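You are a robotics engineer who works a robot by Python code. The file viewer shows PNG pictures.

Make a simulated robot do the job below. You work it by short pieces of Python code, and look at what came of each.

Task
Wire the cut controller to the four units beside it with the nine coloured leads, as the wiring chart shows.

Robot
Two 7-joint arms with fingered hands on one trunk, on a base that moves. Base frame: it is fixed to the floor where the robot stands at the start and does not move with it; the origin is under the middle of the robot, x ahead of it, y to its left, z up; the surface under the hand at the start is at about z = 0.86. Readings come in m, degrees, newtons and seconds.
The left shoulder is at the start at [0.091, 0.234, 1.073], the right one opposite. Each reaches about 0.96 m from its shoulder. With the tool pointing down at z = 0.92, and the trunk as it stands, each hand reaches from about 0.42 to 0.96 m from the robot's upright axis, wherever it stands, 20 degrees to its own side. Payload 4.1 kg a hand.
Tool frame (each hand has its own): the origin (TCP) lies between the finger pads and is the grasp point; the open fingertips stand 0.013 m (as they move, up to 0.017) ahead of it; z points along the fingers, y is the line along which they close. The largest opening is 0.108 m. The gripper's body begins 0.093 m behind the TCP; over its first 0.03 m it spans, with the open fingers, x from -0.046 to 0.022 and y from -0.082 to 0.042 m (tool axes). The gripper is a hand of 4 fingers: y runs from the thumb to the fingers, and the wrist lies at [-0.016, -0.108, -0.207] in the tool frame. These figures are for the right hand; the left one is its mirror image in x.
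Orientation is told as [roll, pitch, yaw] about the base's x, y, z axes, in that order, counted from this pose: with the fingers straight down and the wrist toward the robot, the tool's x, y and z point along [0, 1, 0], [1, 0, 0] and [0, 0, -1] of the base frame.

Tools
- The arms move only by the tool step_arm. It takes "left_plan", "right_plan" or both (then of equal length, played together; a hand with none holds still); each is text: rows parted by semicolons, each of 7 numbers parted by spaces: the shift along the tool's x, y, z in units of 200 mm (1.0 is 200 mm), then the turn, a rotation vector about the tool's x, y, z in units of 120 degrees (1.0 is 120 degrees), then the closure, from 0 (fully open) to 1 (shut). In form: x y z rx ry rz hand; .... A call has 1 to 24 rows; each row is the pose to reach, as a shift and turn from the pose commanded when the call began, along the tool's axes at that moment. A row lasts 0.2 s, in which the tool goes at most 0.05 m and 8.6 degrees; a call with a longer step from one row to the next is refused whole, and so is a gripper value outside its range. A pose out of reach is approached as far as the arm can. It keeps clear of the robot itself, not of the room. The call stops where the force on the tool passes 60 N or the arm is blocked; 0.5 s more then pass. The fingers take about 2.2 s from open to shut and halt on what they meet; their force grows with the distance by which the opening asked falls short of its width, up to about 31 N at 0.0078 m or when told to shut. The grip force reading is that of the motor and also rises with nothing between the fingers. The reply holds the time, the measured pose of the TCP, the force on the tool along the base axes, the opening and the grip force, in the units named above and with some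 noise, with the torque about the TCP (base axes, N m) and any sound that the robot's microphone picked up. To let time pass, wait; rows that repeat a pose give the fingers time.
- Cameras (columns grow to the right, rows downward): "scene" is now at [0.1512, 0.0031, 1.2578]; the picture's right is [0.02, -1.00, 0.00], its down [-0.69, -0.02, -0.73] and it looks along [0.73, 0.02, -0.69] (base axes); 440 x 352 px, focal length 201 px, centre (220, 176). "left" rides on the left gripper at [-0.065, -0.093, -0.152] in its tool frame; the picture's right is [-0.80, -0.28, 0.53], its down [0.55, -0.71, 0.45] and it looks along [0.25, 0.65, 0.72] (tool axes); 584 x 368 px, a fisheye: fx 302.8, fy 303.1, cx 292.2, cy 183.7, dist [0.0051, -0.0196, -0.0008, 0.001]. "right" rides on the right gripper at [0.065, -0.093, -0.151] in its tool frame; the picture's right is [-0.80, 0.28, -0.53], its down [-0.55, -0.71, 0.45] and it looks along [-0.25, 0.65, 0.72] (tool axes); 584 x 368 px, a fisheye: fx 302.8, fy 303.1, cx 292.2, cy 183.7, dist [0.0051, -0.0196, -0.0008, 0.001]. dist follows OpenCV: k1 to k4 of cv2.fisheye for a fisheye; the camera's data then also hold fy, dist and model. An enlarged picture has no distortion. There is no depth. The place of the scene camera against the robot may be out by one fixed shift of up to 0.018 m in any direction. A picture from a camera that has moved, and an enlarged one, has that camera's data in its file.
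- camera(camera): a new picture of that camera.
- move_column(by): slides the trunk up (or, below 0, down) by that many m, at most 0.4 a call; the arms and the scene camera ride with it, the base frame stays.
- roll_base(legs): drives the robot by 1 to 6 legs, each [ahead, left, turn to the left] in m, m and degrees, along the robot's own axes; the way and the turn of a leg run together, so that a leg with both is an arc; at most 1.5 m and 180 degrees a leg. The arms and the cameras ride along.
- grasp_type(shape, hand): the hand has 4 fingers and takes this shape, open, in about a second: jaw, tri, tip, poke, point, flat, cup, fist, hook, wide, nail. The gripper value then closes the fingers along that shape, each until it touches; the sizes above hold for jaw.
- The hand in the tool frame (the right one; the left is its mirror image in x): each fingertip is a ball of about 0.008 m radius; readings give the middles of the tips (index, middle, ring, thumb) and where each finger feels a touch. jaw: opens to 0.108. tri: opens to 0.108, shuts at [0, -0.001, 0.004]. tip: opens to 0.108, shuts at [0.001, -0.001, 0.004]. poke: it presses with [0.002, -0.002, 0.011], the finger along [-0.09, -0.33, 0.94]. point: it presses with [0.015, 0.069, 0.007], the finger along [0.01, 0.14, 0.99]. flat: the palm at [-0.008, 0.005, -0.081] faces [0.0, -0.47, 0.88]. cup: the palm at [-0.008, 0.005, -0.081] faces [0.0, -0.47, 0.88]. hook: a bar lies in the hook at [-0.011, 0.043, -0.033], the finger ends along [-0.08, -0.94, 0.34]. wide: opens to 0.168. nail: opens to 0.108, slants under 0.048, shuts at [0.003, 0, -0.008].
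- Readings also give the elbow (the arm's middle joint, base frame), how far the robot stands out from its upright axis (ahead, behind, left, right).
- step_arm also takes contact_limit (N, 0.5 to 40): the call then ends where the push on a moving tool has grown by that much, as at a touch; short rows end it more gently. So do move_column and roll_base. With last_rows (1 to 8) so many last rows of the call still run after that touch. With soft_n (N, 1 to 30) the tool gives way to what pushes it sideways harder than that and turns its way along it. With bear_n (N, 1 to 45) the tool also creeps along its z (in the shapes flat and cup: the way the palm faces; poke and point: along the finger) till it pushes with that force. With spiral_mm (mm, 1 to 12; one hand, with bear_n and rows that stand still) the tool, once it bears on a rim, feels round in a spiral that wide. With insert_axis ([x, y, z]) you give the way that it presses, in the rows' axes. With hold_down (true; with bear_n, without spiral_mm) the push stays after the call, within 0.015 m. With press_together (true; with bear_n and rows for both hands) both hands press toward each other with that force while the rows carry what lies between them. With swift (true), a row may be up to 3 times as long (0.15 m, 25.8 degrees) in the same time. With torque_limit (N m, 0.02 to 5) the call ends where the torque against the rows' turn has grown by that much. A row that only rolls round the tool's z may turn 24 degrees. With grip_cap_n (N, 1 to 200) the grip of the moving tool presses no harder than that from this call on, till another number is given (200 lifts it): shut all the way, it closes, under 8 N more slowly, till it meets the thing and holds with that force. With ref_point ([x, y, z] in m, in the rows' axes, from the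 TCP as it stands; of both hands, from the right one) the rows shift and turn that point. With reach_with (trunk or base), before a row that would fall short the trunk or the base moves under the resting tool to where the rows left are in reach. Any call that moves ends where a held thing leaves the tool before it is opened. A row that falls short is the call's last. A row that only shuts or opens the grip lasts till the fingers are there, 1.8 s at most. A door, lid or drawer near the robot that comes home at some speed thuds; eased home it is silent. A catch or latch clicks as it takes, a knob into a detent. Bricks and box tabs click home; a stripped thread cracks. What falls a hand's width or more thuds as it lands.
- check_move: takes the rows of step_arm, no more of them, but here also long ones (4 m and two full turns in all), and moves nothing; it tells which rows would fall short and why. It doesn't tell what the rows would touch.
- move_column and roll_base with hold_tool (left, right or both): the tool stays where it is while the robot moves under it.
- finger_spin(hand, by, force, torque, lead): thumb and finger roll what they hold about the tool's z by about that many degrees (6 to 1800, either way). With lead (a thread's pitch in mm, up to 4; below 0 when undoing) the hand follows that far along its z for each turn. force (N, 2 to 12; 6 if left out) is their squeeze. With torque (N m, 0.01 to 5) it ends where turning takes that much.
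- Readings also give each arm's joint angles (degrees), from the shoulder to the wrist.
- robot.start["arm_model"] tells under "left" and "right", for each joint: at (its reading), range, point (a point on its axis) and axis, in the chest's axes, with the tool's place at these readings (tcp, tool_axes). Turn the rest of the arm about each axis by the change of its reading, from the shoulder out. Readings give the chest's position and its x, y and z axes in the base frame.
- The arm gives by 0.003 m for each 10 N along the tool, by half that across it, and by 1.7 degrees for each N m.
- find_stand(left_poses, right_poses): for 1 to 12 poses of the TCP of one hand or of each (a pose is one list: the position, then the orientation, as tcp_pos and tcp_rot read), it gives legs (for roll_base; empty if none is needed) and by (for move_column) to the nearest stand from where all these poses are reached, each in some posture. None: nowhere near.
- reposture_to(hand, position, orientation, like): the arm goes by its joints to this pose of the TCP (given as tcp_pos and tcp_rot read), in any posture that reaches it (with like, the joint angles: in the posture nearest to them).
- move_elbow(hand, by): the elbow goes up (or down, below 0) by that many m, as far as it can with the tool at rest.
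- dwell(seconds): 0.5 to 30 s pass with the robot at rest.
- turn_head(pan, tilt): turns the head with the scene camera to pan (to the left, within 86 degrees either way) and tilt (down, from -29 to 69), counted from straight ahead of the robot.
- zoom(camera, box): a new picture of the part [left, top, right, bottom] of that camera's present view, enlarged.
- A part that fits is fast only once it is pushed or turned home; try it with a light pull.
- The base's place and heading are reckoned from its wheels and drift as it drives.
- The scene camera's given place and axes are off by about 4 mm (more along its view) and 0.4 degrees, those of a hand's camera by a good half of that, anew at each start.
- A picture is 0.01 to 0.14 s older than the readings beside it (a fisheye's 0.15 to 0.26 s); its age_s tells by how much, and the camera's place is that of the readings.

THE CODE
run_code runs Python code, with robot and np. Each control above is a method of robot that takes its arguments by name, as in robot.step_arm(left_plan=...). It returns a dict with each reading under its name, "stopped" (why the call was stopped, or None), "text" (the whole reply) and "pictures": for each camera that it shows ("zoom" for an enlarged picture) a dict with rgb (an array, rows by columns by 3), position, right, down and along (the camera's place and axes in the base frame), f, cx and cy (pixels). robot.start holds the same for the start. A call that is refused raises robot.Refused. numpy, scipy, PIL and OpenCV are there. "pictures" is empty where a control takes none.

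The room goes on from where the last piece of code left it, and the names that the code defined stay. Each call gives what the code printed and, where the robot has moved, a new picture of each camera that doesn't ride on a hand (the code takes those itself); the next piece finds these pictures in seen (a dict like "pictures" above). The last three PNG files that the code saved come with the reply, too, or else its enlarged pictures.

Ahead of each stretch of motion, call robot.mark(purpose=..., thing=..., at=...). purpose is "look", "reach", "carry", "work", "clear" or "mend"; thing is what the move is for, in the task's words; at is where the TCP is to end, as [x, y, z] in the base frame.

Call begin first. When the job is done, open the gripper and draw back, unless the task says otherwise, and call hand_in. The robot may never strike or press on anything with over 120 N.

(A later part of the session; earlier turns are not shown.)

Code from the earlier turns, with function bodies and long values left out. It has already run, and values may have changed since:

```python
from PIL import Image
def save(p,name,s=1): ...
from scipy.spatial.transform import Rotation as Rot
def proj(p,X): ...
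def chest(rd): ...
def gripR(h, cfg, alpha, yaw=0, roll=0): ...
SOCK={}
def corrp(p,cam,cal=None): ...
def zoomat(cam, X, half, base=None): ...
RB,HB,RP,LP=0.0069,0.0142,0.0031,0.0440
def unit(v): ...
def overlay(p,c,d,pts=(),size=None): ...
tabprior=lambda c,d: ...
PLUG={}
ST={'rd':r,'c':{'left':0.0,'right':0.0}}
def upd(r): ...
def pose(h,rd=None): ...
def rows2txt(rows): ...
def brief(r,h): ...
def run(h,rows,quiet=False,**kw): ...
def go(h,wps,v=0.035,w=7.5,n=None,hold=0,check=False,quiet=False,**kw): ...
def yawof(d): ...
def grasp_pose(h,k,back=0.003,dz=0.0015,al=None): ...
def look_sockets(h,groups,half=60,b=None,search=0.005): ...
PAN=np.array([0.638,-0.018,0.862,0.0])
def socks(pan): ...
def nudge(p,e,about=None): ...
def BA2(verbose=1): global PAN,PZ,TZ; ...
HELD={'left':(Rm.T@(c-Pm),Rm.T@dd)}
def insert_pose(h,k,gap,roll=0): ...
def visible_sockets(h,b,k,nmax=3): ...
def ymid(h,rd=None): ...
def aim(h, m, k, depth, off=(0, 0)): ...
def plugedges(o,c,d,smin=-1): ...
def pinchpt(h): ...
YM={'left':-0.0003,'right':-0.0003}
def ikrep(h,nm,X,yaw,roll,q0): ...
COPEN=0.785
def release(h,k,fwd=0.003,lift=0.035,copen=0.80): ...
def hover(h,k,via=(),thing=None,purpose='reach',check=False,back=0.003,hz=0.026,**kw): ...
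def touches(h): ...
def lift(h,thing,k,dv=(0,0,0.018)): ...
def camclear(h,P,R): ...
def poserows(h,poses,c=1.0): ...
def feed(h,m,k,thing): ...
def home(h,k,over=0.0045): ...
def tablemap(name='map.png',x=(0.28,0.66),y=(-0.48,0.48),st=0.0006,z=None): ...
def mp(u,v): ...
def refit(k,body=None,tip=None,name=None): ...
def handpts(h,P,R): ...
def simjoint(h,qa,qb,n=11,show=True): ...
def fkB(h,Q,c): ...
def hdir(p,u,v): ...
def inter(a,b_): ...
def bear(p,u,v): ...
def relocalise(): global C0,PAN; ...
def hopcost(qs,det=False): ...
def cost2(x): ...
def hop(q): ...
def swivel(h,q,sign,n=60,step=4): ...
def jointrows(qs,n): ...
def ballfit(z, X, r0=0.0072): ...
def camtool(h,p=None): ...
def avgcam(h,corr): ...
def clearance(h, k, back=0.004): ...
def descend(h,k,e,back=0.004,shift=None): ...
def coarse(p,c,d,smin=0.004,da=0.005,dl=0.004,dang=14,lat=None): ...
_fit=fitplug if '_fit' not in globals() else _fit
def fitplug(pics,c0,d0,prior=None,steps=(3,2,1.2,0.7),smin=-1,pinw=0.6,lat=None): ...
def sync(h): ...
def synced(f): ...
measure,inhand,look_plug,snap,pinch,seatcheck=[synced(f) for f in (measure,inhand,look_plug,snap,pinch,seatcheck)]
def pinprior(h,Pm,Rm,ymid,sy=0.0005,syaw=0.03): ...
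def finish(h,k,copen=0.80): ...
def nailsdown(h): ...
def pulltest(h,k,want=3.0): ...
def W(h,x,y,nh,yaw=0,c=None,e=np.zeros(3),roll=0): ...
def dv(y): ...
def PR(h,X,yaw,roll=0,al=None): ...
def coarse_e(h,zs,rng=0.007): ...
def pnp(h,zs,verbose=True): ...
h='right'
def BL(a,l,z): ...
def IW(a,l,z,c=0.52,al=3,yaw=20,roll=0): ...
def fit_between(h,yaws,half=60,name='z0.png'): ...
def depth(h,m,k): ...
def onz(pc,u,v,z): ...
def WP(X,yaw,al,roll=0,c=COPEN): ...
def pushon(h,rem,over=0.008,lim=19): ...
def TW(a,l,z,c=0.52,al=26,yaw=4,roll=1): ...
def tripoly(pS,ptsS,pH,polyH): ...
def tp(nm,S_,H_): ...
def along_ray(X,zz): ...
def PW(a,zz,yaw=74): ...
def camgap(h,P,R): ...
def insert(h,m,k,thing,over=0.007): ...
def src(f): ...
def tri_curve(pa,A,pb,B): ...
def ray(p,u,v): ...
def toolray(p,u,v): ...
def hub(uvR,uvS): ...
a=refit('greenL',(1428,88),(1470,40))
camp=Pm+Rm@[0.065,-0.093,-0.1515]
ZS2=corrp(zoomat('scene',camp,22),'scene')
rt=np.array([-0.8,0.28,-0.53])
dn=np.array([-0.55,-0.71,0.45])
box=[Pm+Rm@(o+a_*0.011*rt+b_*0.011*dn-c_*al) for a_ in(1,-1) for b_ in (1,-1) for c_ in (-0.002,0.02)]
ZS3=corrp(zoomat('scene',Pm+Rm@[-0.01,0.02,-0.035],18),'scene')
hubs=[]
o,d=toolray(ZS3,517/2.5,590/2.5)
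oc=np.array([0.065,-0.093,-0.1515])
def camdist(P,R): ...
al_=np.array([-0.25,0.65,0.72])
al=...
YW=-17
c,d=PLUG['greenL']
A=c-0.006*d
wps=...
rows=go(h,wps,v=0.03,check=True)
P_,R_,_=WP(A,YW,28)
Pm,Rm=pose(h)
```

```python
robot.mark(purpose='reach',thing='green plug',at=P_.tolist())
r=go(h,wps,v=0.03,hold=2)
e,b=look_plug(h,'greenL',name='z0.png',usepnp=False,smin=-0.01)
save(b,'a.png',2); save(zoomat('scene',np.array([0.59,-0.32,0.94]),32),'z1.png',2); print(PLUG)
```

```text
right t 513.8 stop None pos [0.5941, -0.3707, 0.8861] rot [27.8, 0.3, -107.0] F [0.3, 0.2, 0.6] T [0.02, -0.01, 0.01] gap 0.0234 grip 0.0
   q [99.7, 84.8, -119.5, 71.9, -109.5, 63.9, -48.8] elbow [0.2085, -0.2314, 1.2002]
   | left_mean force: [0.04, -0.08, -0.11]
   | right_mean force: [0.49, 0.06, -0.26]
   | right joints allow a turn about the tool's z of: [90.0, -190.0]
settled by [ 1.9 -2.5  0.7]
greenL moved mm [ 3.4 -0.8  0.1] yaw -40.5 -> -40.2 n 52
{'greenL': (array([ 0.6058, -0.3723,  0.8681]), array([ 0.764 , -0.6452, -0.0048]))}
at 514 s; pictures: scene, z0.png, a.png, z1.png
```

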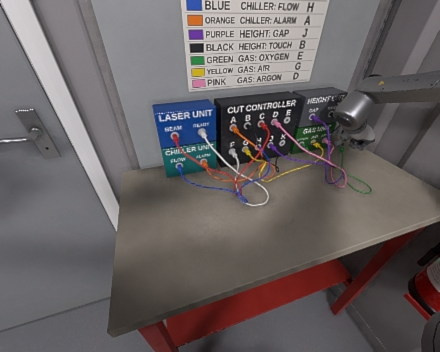

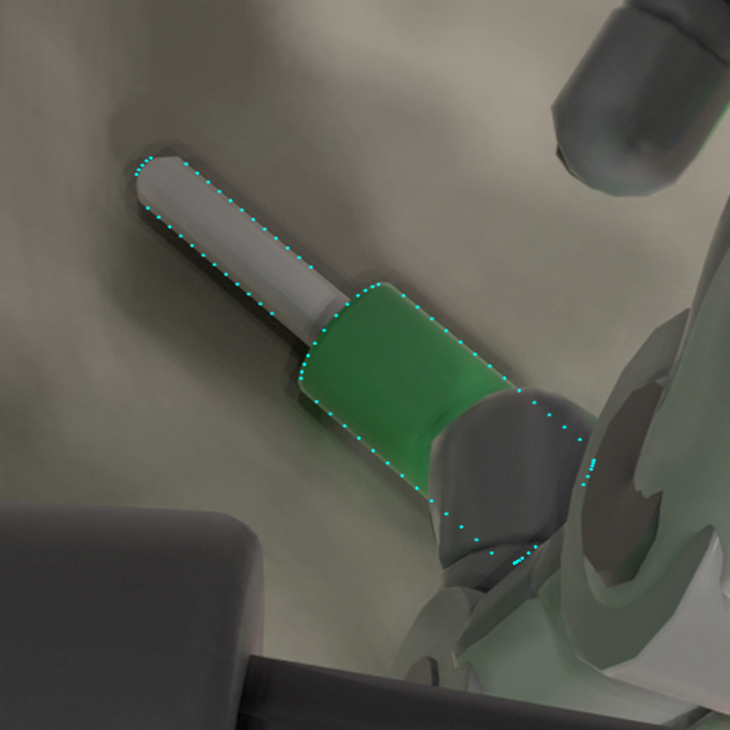

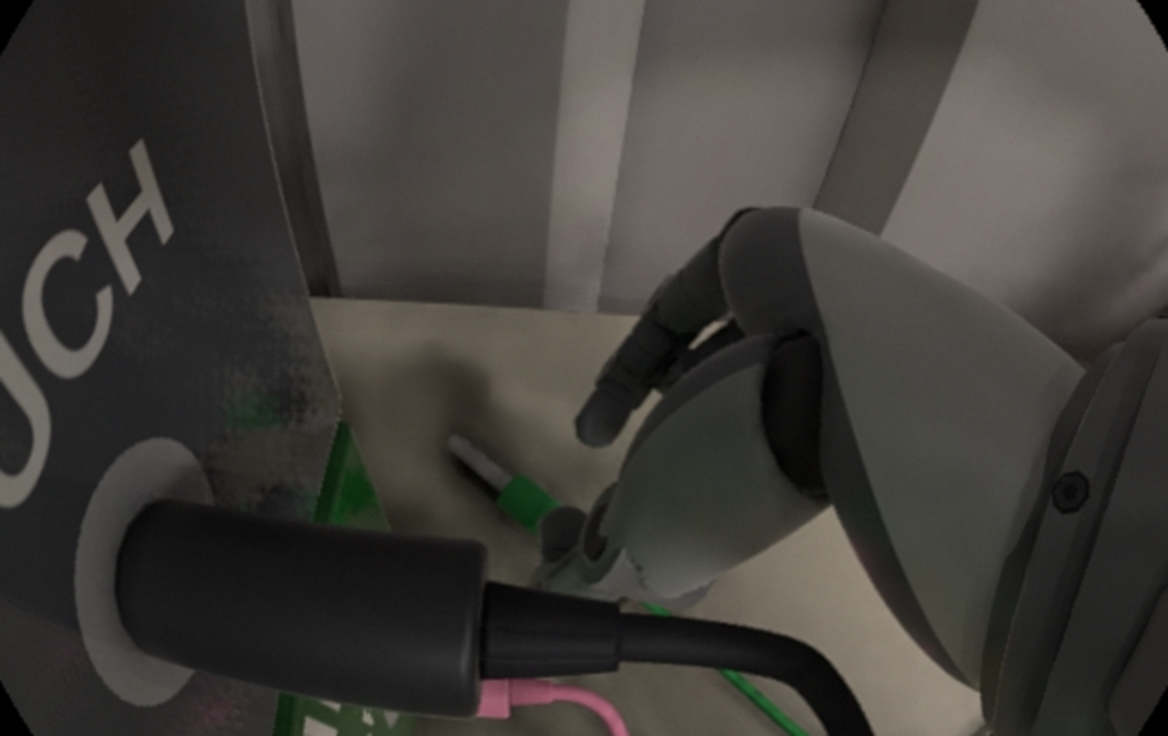

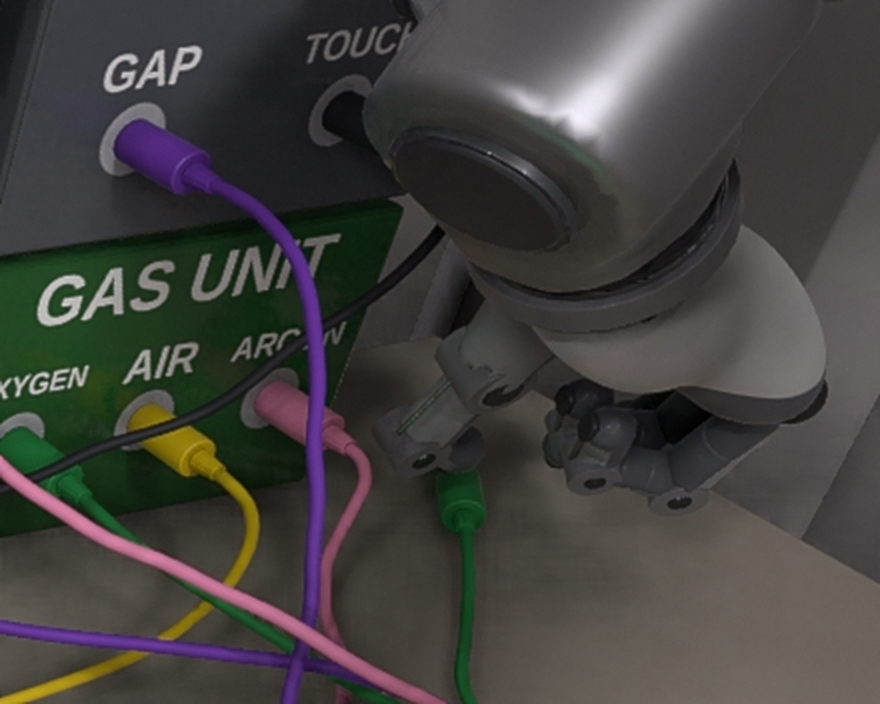

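```python
c,d=PLUG['greenL']; A=c-0.0065*d; A[2]=0.8681; rgt=-dv(YW+90)
wps=[WP(A+[-0.001,-0.001,0.016],YW,28),WP(A+[0,0,0.0075],YW,28),WP(A+0.002*rgt+[0,0,0.0042],YW,28),WP(A+0.009*rgt+[0,0,0.0035],YW,28)]
r=go(h,wps,v=0.006,hold=1,contact_limit=5)
snap(h,'z0.png'); zs=zoomat('scene',A,16); save(zs,'z1.png',2); save(robot.camera(camera=h)['pictures'][h],'a.png',2)
```

```text
right t 515.8 stop None pos [0.598, -0.3766, 0.8638] rot [28.2, -0.2, -107.4] F [-0.2, -0.4, 1.5] T [0.0, -0.02, -0.03] gap 0.0234 grip 0.1
   q [96.7, 83.0, -119.5, 70.4, -110.2, 62.0, -46.3] elbow [0.2239, -0.2295, 1.1868]
   | right joints allow a turn about the tool's z of: [80.0, -190.0]
settled by [ 0.4 -1.1  1.2]
at 516 s; pictures: scene, z0.png, z1.png, a.png
```

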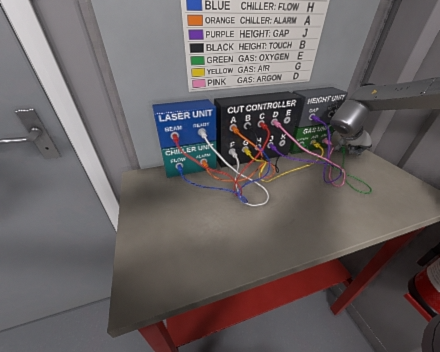

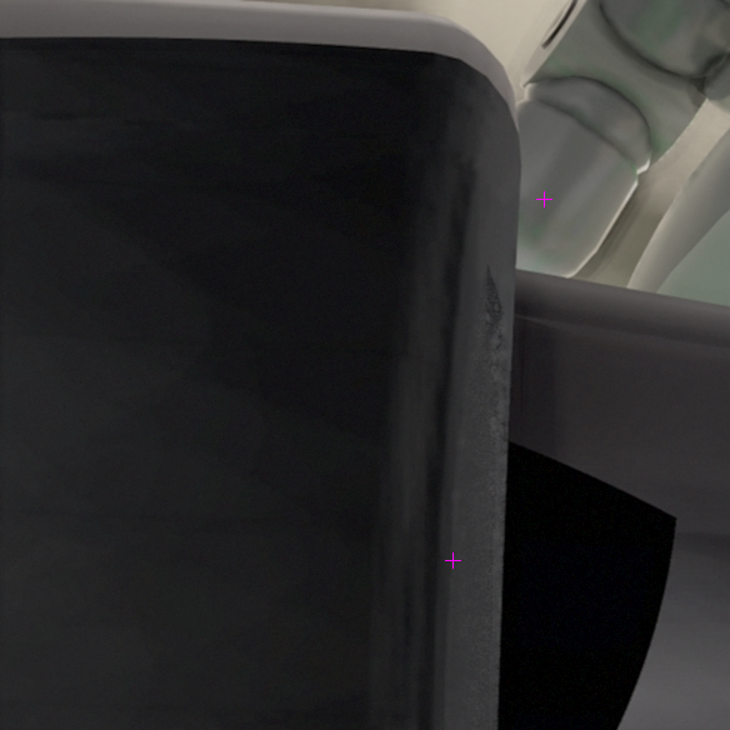

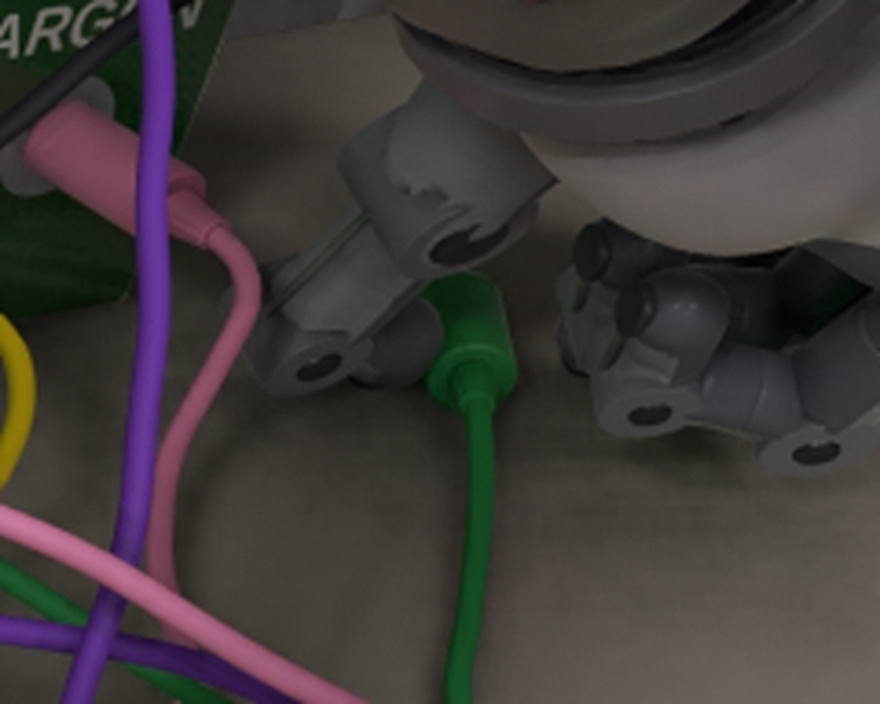

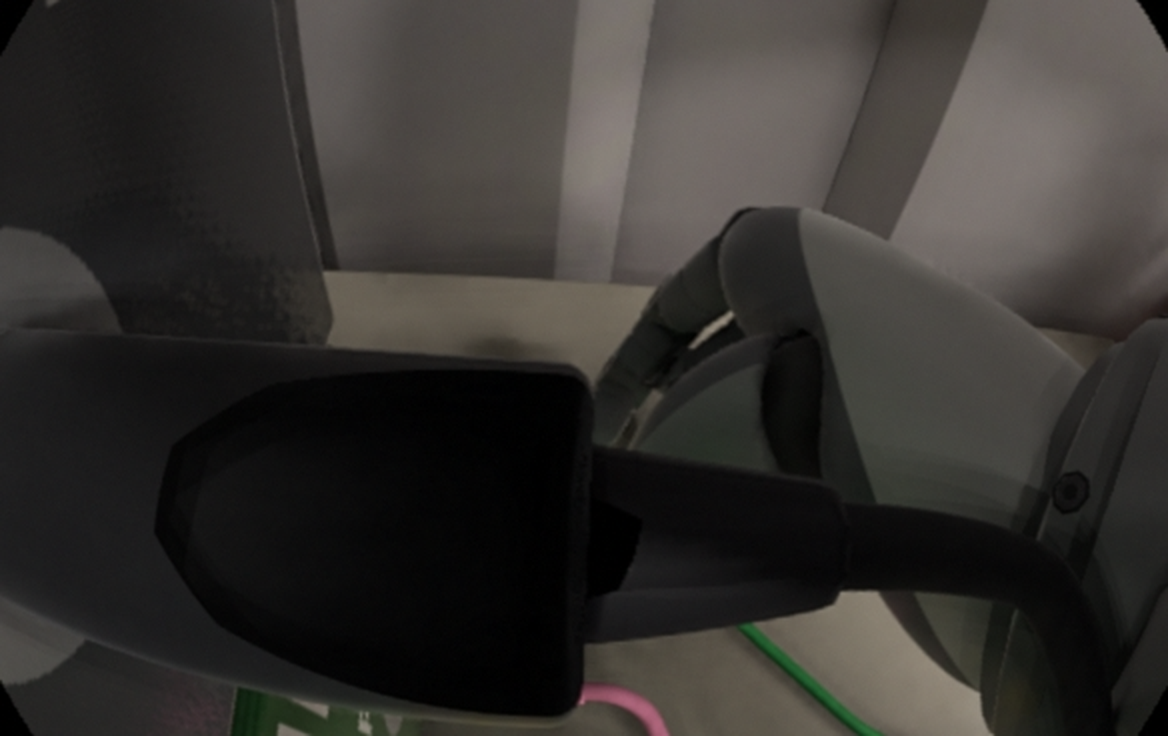

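```python
sync(h); Pm,Rm=pose(h); pp=Pm+Rm@pinchpt(h); print('pinch',pp)
ZS=corrp(zoomat('scene',A,14),'scene'); best=None
for yw in (-40,-34,-28):
    c2,d2,n=_fit([ZS],np.array([0.600,-0.375,0.868]),dv(yw),tabprior,(6,4,3,2,1.2,0.7),-1,0); print(c2,yawof(d2),n)
    if best is None or n>best[2]: best=(c2,d2,n)
tips=[Pm+Rm@np.array(t)+[-0.002,-0.001,-0.0012] for t in ST['rd'][h+'_fingertips']]
Image.fromarray(overlay(ZS,*best[:2],pts=tips)).resize((1100,880),Image.LANCZOS).save('z1.png')
print(ST['rd'][h+'_fingertips'], camdist(Pm,Rm))
```

```text
pinch [ 0.5964 -0.376   0.8727]
[ 0.5996 -0.3748  0.8681] -39.80854365713773 38
[ 0.5996 -0.3748  0.8681] -39.72840528065415 37
[ 0.5996 -0.3747  0.8681] -39.77400316774904 38
[[0.0028, 0.0207, -0.0084], [-0.0105, -0.004, -0.0514], [-0.0266, -0.0081, -0.0604], [0.0003, -0.0195, -0.0093]] (np.float64(13.305160010575023), np.float64(12.613795009479789))
at 516 s; pictures: z1.png
```

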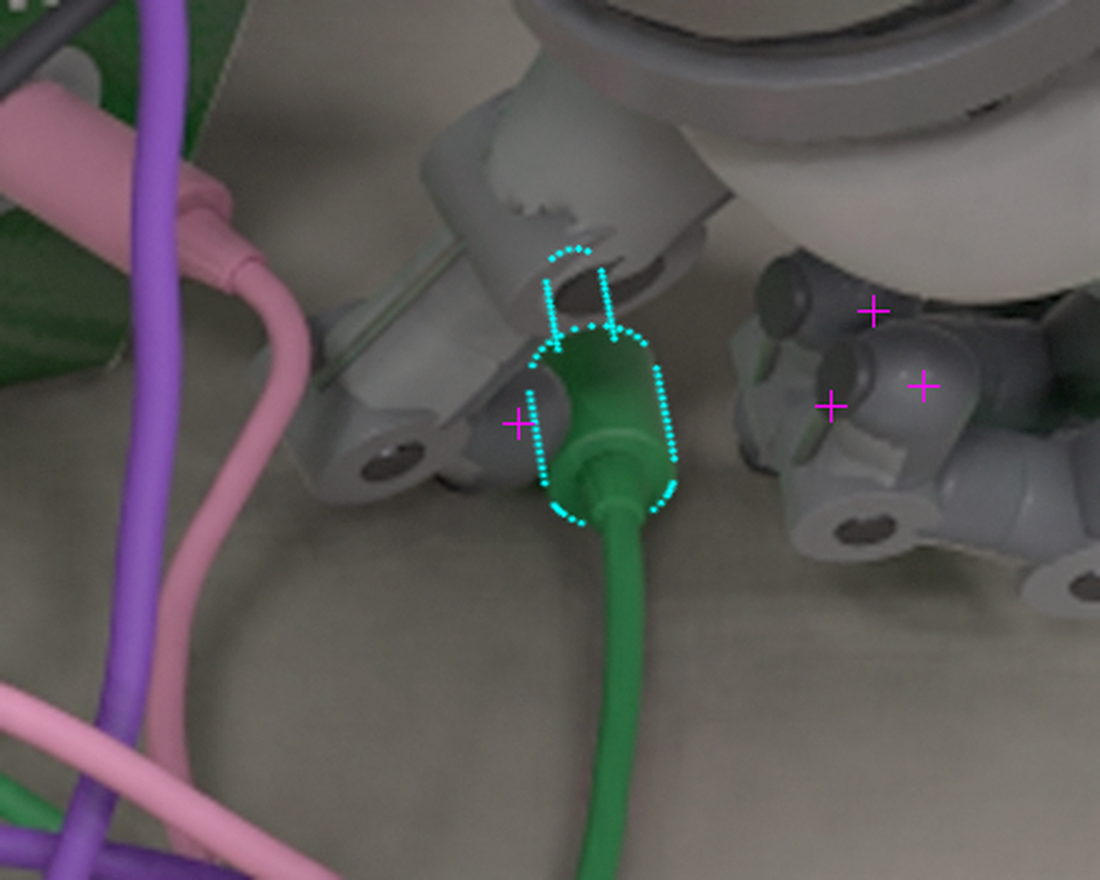

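```python
cop=ST['c'][h]
r=run(h,np.array([np.r_[Rm.T@(0.001*dv(YW)+0.002*dv(YW+90)+[0,0,-0.002]),0,0,0,cop]]+[np.r_[Rm.T@(0.001*dv(YW)+0.002*dv(YW+90)+[0,0,-0.003]),0,0,0,cop]]*4),bear_n=3)
nd=nailsdown(h); print(nd)
if nd:
    r=run(h,np.array([np.r_[0,0,0,0,0,0,1.0]]*4),bear_n=3,grip_cap_n=5)
sync(h); Pm,Rm=pose(h); print('pinch',Pm+Rm@pinchpt(h),ST['rd'][h+'_fingertips'])
ZS=corrp(zoomat('scene',A,14),'scene'); Image.fromarray(overlay(ZS,None,None)).resize((1100,880),Image.LANCZOS).save('z1.png')
```

```text
right t 517.2 stop None pos [0.6018, -0.3754, 0.8606] rot [28.2, -0.2, -107.5] F [-0.9, -0.6, 3.8] T [-0.04, 0.05, 0.05] gap 0.022 grip 0.0
   q [96.3, 82.5, -119.3, 70.0, -110.3, 61.8, -46.1] elbow [0.2233, -0.2251, 1.1859]
   | left_mean force: [-0.15, -0.06, -0.29]
   | right_mean force: [-0.65, -0.28, 3.44]
   | right_touch: [[-0.004, 0.0147, 0.0006], -, -, [-0.0048, -0.0134, -0.0005]]
   | right joints allow a turn about the tool's z of: [80.0, -190.0]
True
right t 518.5 stop None pos [0.6004, -0.3746, 0.8597] rot [28.2, -0.2, -107.3] F [0.1, 1.2, 2.0] T [0.03, 0.02, -0.01] gap 0.0124 grip 3.2
   q [96.3, 82.5, -119.3, 70.1, -110.2, 61.8, -46.1] elbow [0.2233, -0.2251, 1.1859]
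   | left_mean force: [-0.01, -0.14, 0.01]
   | right_mean force: [-0.1, 0.02, 2.75]
   | right_touch: [[0.0018, 0.0075, -0.006], -, -, [-0.0019, -0.0078, -0.0068]]
   | right joints allow a turn about the tool's z of: [80.0, -190.0]
settled by [ 0.9 -0.7  4.8]
pinch [ 0.5993 -0.3736  0.8722] [[0.0015, 0.0133, -0.0078], [-0.0089, -0.0043, -0.0572], [-0.0269, -0.0077, -0.0648], [0.0009, -0.014, -0.0091]]
at 519 s; pictures: scene, z1.png
```

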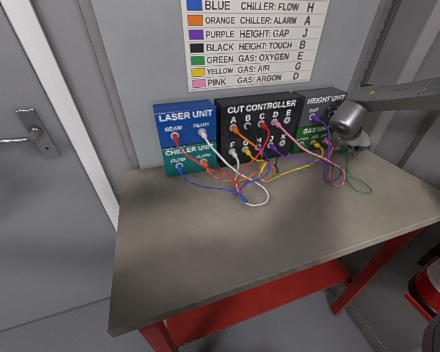

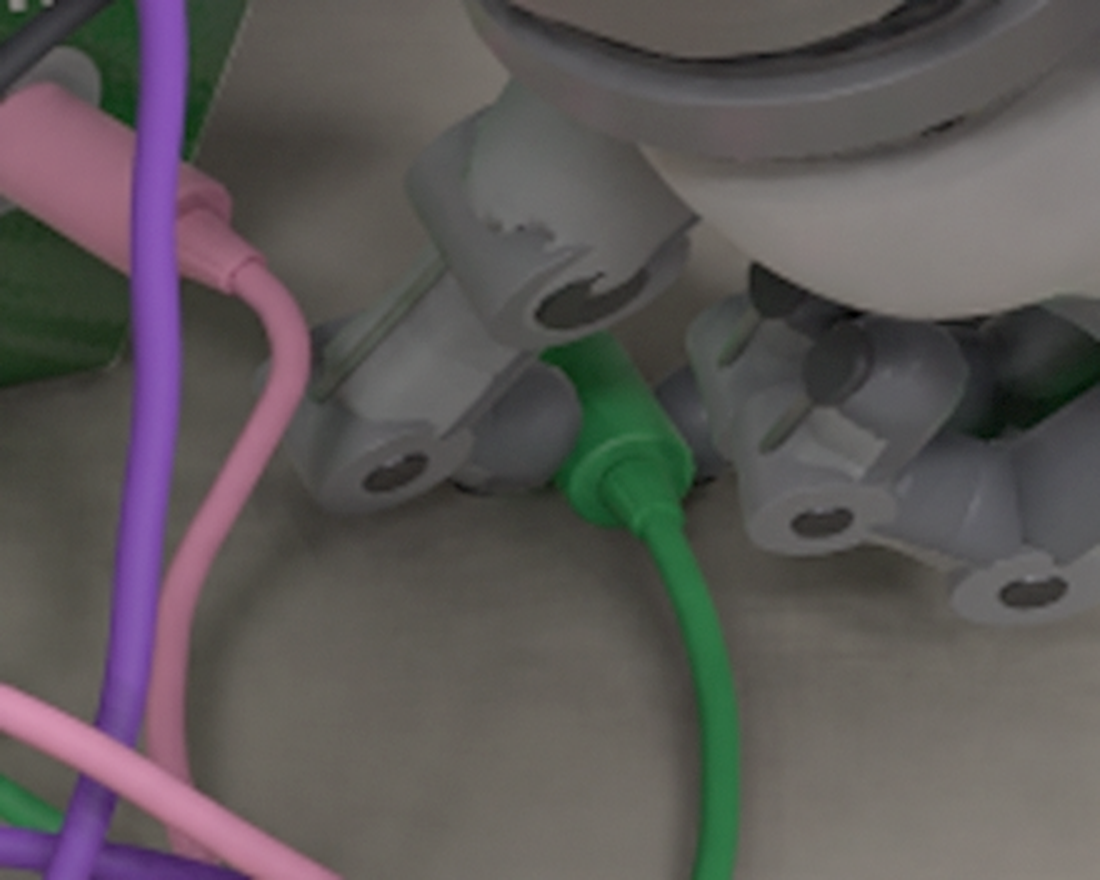

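```python
Pm,Rm=pose(h)
robot.mark(purpose='carry',thing='green plug',at=(SOCK['E']-[0.05,0,0.006]).tolist())
pp=Pm+Rm@pinchpt(h)
wps=[(Pm+[-0.002,0,0.006],Rm,1.0),PR(h,pp+[-0.014,0.001,0.018],-16),PR(h,pp+[-0.036,0.002,0.032],-13)]
r=go(h,wps,v=0.009,hold=1,grip_cap_n=26)
inhand(h,'z0.png',first=True)
ZS=corrp(zoomat('scene',np.array([0.56,-0.3,0.92]),40),'scene'); save(ZS,'z1.png',2)
```

```text
right t 520.8 stop None pos [0.5651, -0.3731, 0.8919] rot [28.0, 0.0, -103.2] F [0.1, 0.7, 0.1] T [0.07, 0.0, -0.02] gap 0.0094 grip 11.9
   q [101.3, 91.1, -118.9, 79.5, -113.4, 63.2, -49.9] elbow [0.1717, -0.249, 1.2014]
   | right_touch: [[0.0011, 0.0071, -0.0062], -, -, [0.0005, -0.0067, -0.0074]]
   | right joints allow a turn about the tool's z of: [140.0, -80.0]
settled by [1.  0.1 2. ]
held: ahead of pinch 4.0, below 2.7 mm, alpha 28.0, yaw 5.1, n 49 tips [ 0.0029  0.0101 -0.0073] [ 0.0016 -0.0128 -0.0092]
at 521 s; pictures: scene, z0.png, z1.png
```

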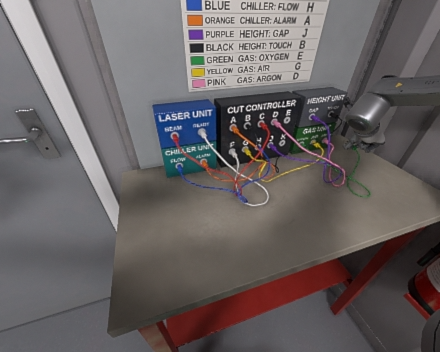

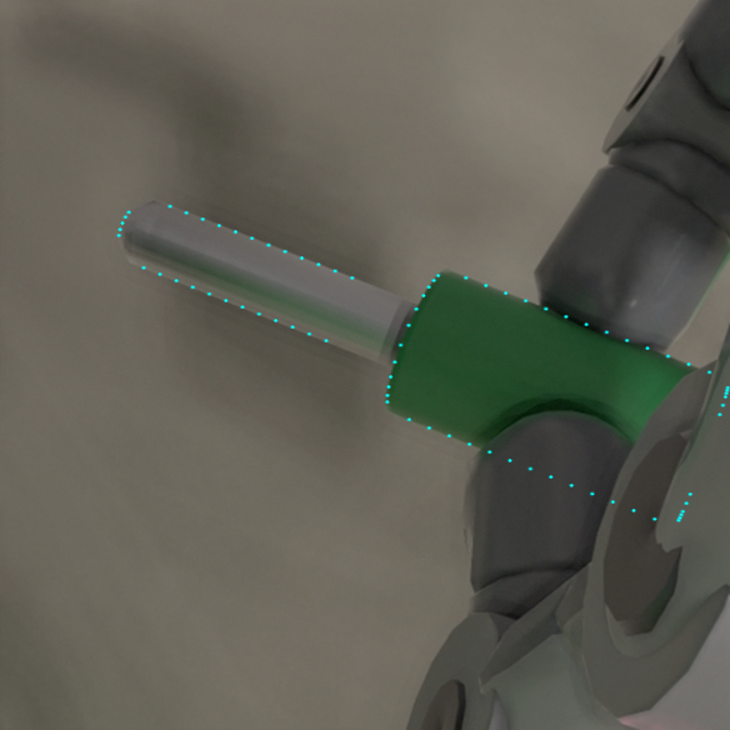

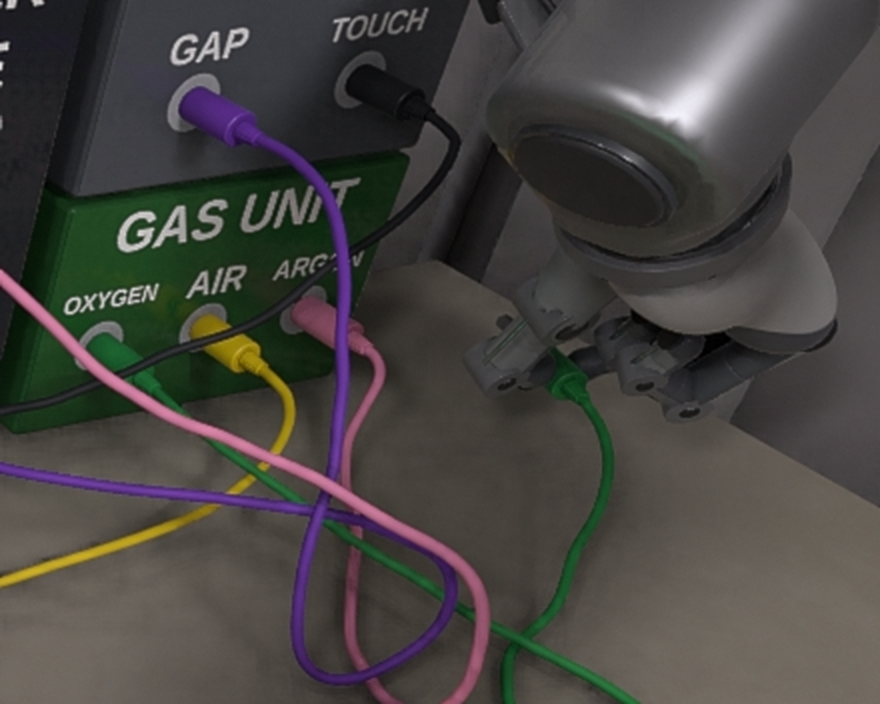

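```python
PLUG.pop('greenL')
ct,dt=HELD[h]; HELD[h]=(ct,unit(np.array([0.905,-0.01,0.425])))   # the lead will pull it straight and a little nose-up
P,R=insert_pose(h,'E',0.009,roll=20); camclear(h,P,R); print(P+R@pinchpt(h)); HELD[h]=(ct,dt)
wps=[PR(h,(0.542,-0.368,0.955),-9),PR(h,(0.533,-0.345,1.018),-5),PR(h,(0.533,-0.27,1.038),-2,roll=5),PR(h,(0.542,-0.18,1.034),0,roll=13),(P+[-0.022,-0.008,0.009],R,1.0),(P+[-0.006,0,0.001],R,1.0),(P,R,1.0)]
rows=go(h,wps,v=0.025,check=True)
r=go(h,wps,v=0.025,hold=1)
inhand(h,'z1.png')
m=measure(h,'E'); tablemap(x=(0.26,0.66))
```

```text
camera housing: gap to panel 46.3 mm, lowest z 1.181, optical centre gap 60.2
[ 0.5807 -0.1141  1.0086]
18 rows: every row is in reach
right fingertips at the last pose, as now bent (base frame): [[0.58, -0.125, 1.002], [0.546, -0.128, 1.049], [0.527, -0.125, 1.049], [0.578, -0.103, 1.011]]
right t 525.1 stop None pos [0.5798, -0.1111, 0.9977] rot [24.9, 19.9, -90.6] F [-1.1, -0.3, -1.2] T [0.0, 0.0, -0.06] gap 0.0085 grip 11.6
   q [114.1, 87.8, -108.9, 94.6, -92.1, 76.3, -50.7] elbow [0.1862, -0.2251, 1.2403]
   | right_touch: [[0.0018, 0.007, -0.006], -, -, [0.0002, -0.0071, -0.0078]]
   | right joints allow a turn about the tool's z of: [360.0, -80.0]
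settled by [ 3.1 -2.6  1.1]
held: ahead of pinch 4.0, below 3.5 mm, alpha 26.6, yaw 2.2, n 51 tips [ 0.0028  0.0108 -0.0068] [ 0.0013 -0.013  -0.0095]
coarse [-4.  2.  0.]
pnp [('E', 72), ('K', 61), ('E', 64), ('K', 61)] [-3.74  2.02 -0.57  2.54 -0.15  0.27] res 0.5
tool (array([ 0.0038, -0.0004, -0.0028]), array([0.8986, 0.0305, 0.4377])) n 48 | tip-socket mm [-12.74  -0.21  -4.98] yaw,pitch -1.74 -1.57
at 527 s; pictures: scene, z1.png, z0.png, map.png
```

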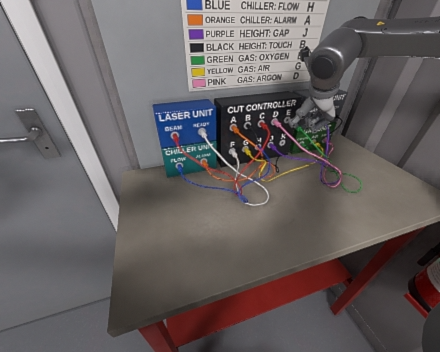

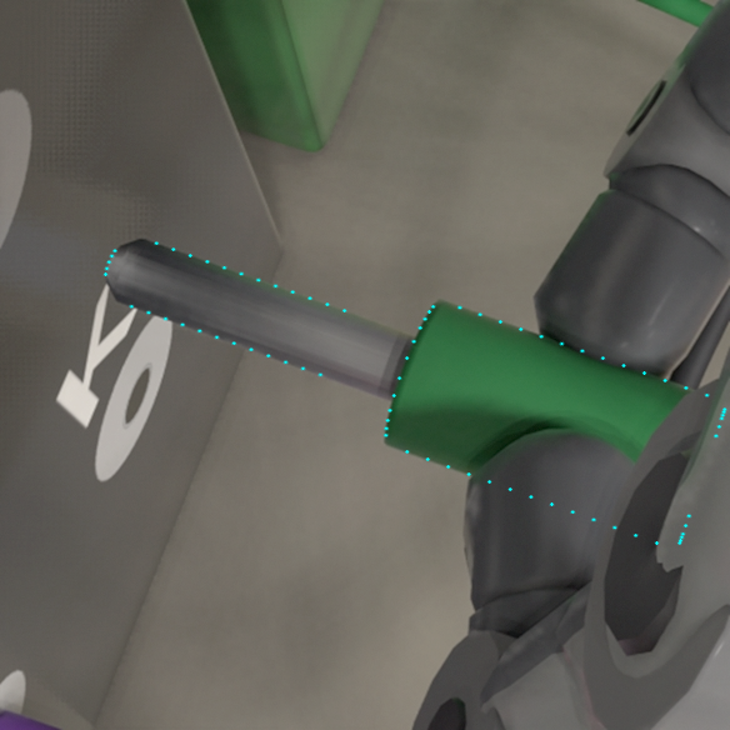

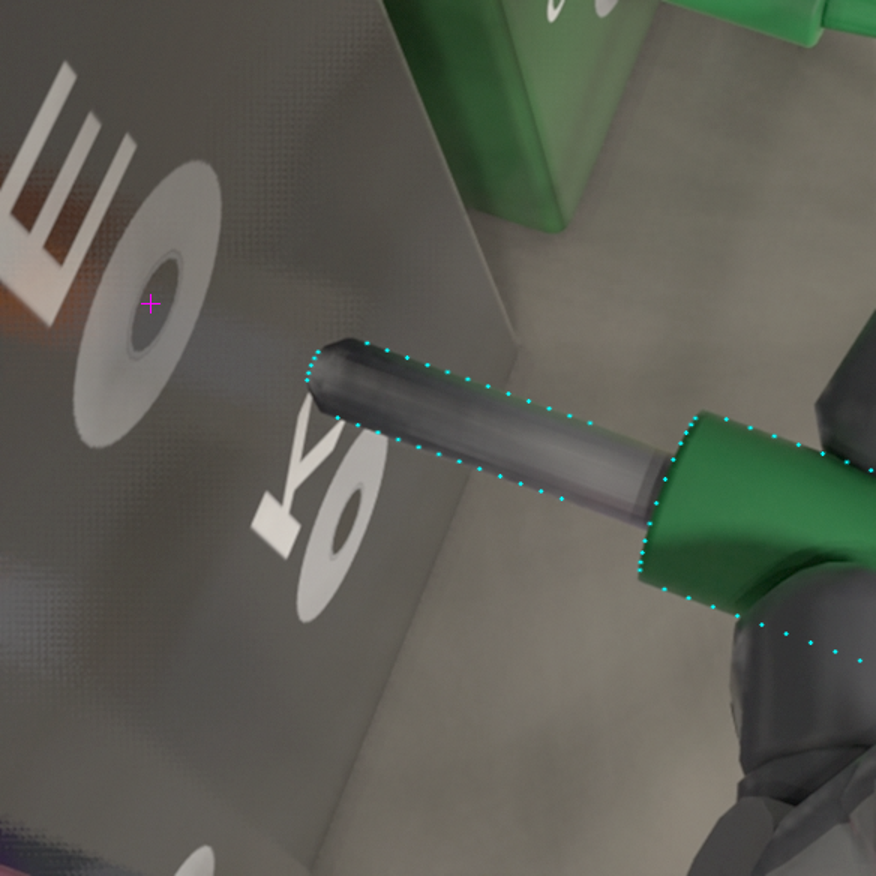

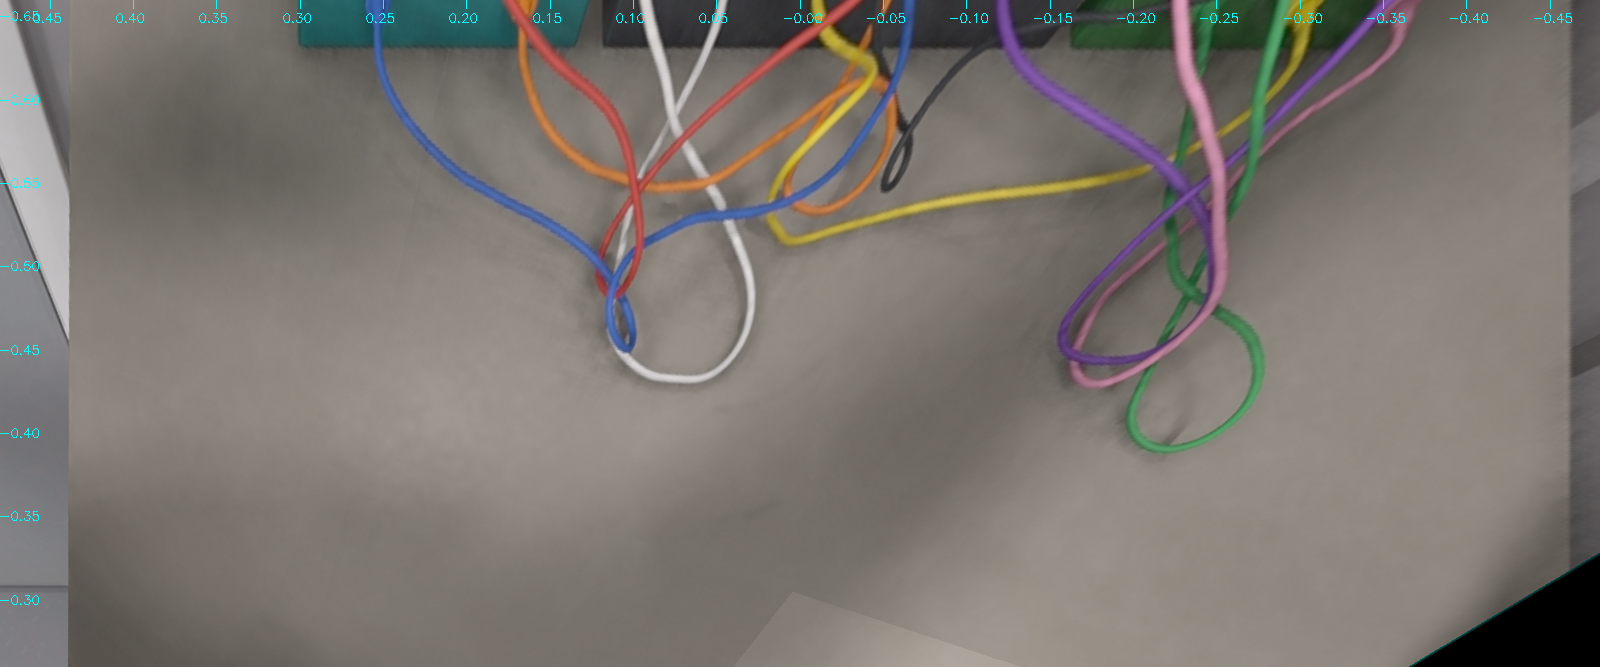

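```python
ZS=corrp(zoomat('scene',m['c']+[0.01,0,0],14),'scene')
Pt,Rt=m['Pt'],m['Rt']; tips=[Pt+Rt@np.array(t) for t in ST['rd'][h+'_fingertips']]
im=overlay(ZS,m['c'],m['d'],pts=[SOCK['E'],m['c']-0.014*m['d'],tips[3]])
Image.fromarray(im).resize((1320,1056),Image.LANCZOS).save('z1.png'); print(proj(ZS,m['c']-0.014*m['d'])*3,proj(ZS,m['tip'])*3)
```

```text
[815.4691 624.7252] [421.8122 368.8987]
at 527 s; pictures: z1.png
```

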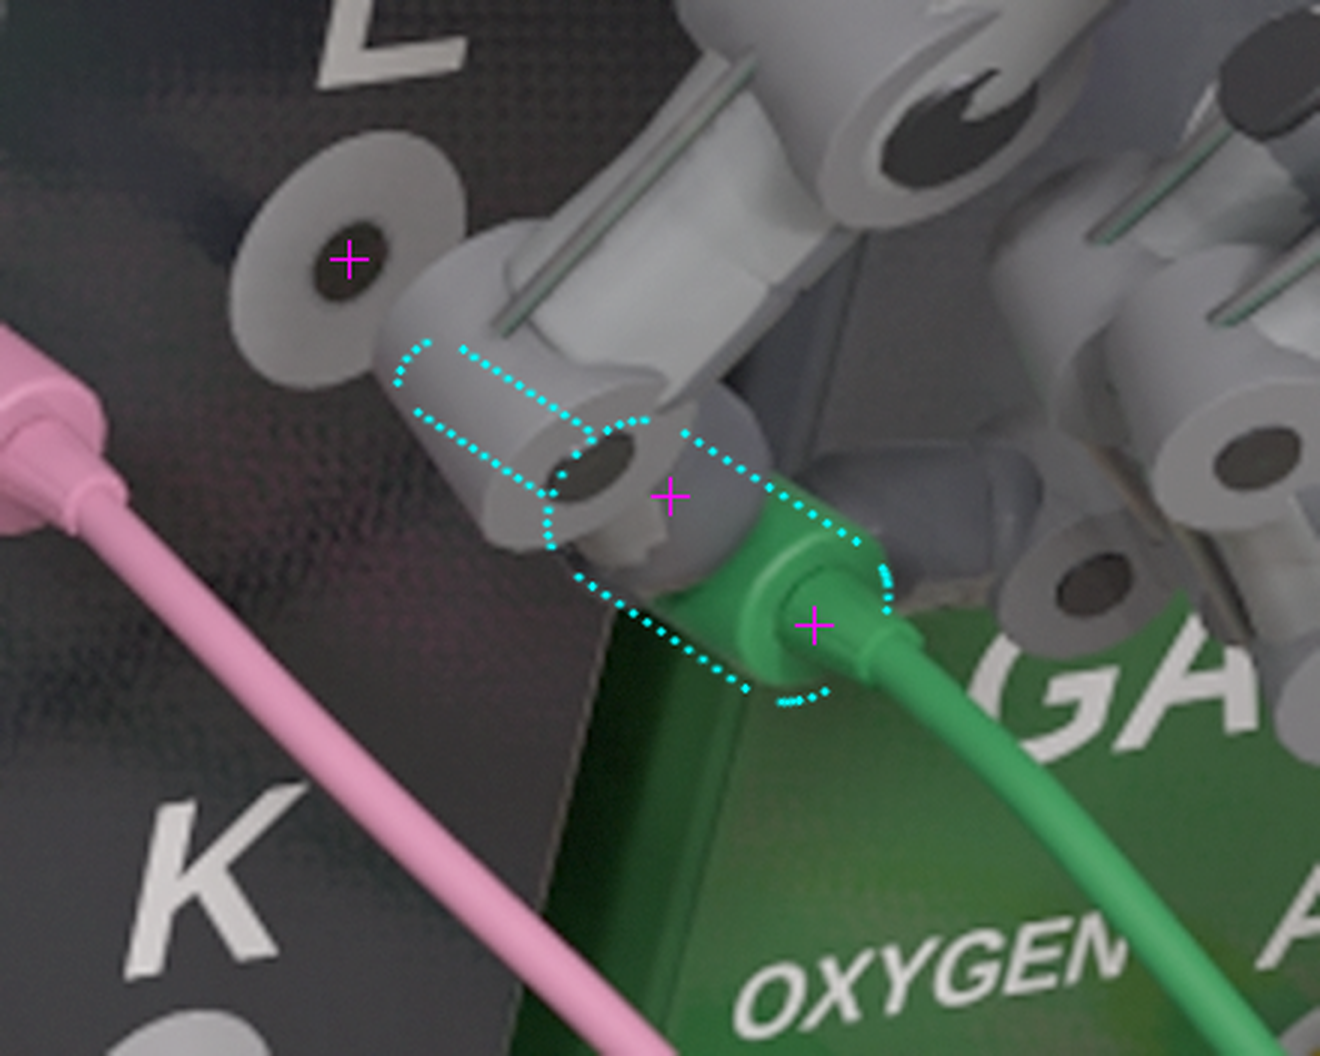

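```python
def joint(m,ZS,uv,k):
    Pt,Rt=m['Pt'],m['Rt']; uv=np.array(uv)/3; sc=ZS['f']/((m['c']-ZS['position'])@ZS['along'])/1000
    pr=lambda c,d:[((Rt.T@(c-0.003*d-Pt))[1]-YM[h])/0.0012,((Rt.T@d)[1]+0.0)/0.05,*((proj(ZS,c-0.014*d)-uv)/sc/0.25)]
    c,d,n=_fit([m['z']],m['c'],m['d'],pr,(1.2,0.8,0.6),0.006,1)
    print(np.round((c+LP*d-SOCK[k])*1000,2),round(yawof(d),2),round(np.degrees(np.arcsin(d[2])),2),n,np.round(pr(c,d),2))
    m.update(c=c,d=d,tip=c+LP*d); m['Pt']=Pt+[0,0,0.001]
joint(m,ZS,(812,606),'E')
r=go(h,[aim(h,m,'E',-0.006)],v=0.005,w=3,hold=1)
m=measure(h,'E')
ZS=corrp(zoomat('scene',m['c']+[0.01,0,0],14),'scene')
Pt,Rt=m['Pt'],m['Rt']; tips=[Pt+Rt@np.array(t) for t in ST['rd'][h+'_fingertips']]
im=overlay(ZS,m['c'],m['d'],pts=[SOCK['E'],m['c']-0.014*m['d'],tips[3]])
Image.fromarray(im).resize((1320,1056),Image.LANCZOS).save('z1.png'); print(proj(ZS,m['c']-0.014*m['d'])*3)
```

```text
[-12.97  -0.09  -4.3 ] -1.96 -2.48 48 [-0.77  0.79  2.05  0.56]
right t 528.2 stop None pos [0.5864, -0.1126, 1.0] rot [27.4, 19.6, -87.8] F [0.2, -0.1, -0.4] T [-0.03, 0.0, -0.04] gap 0.0091 grip 12.0
   q [113.7, 88.6, -108.5, 95.1, -93.6, 73.6, -51.4] elbow [0.1802, -0.23, 1.2367]
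   | right_touch: [[0.0022, 0.0059, -0.0057], -, -, [0.0016, -0.0075, -0.0076]]
   | right joints allow a turn about the tool's z of: [250.0, -80.0]
settled by [ 2.7 -2.8  1.8]
coarse [-2.5  1.  -3. ]
pnp [('E', 72), ('K', 63), ('E', 67), ('K', 63)] [-3.17  1.61 -1.32  1.82 -2.04  0.2 ] res 0.3
tool (array([ 0.0039, -0.0004, -0.003 ]), array([0.898 , 0.0094, 0.4399])) n 49 | tip-socket mm [-6.05  0.27 -0.4 ] yaw,pitch 1.24 1.18
[835.0902 642.1932]
at 528 s; pictures: scene, z0.png, z1.png
```

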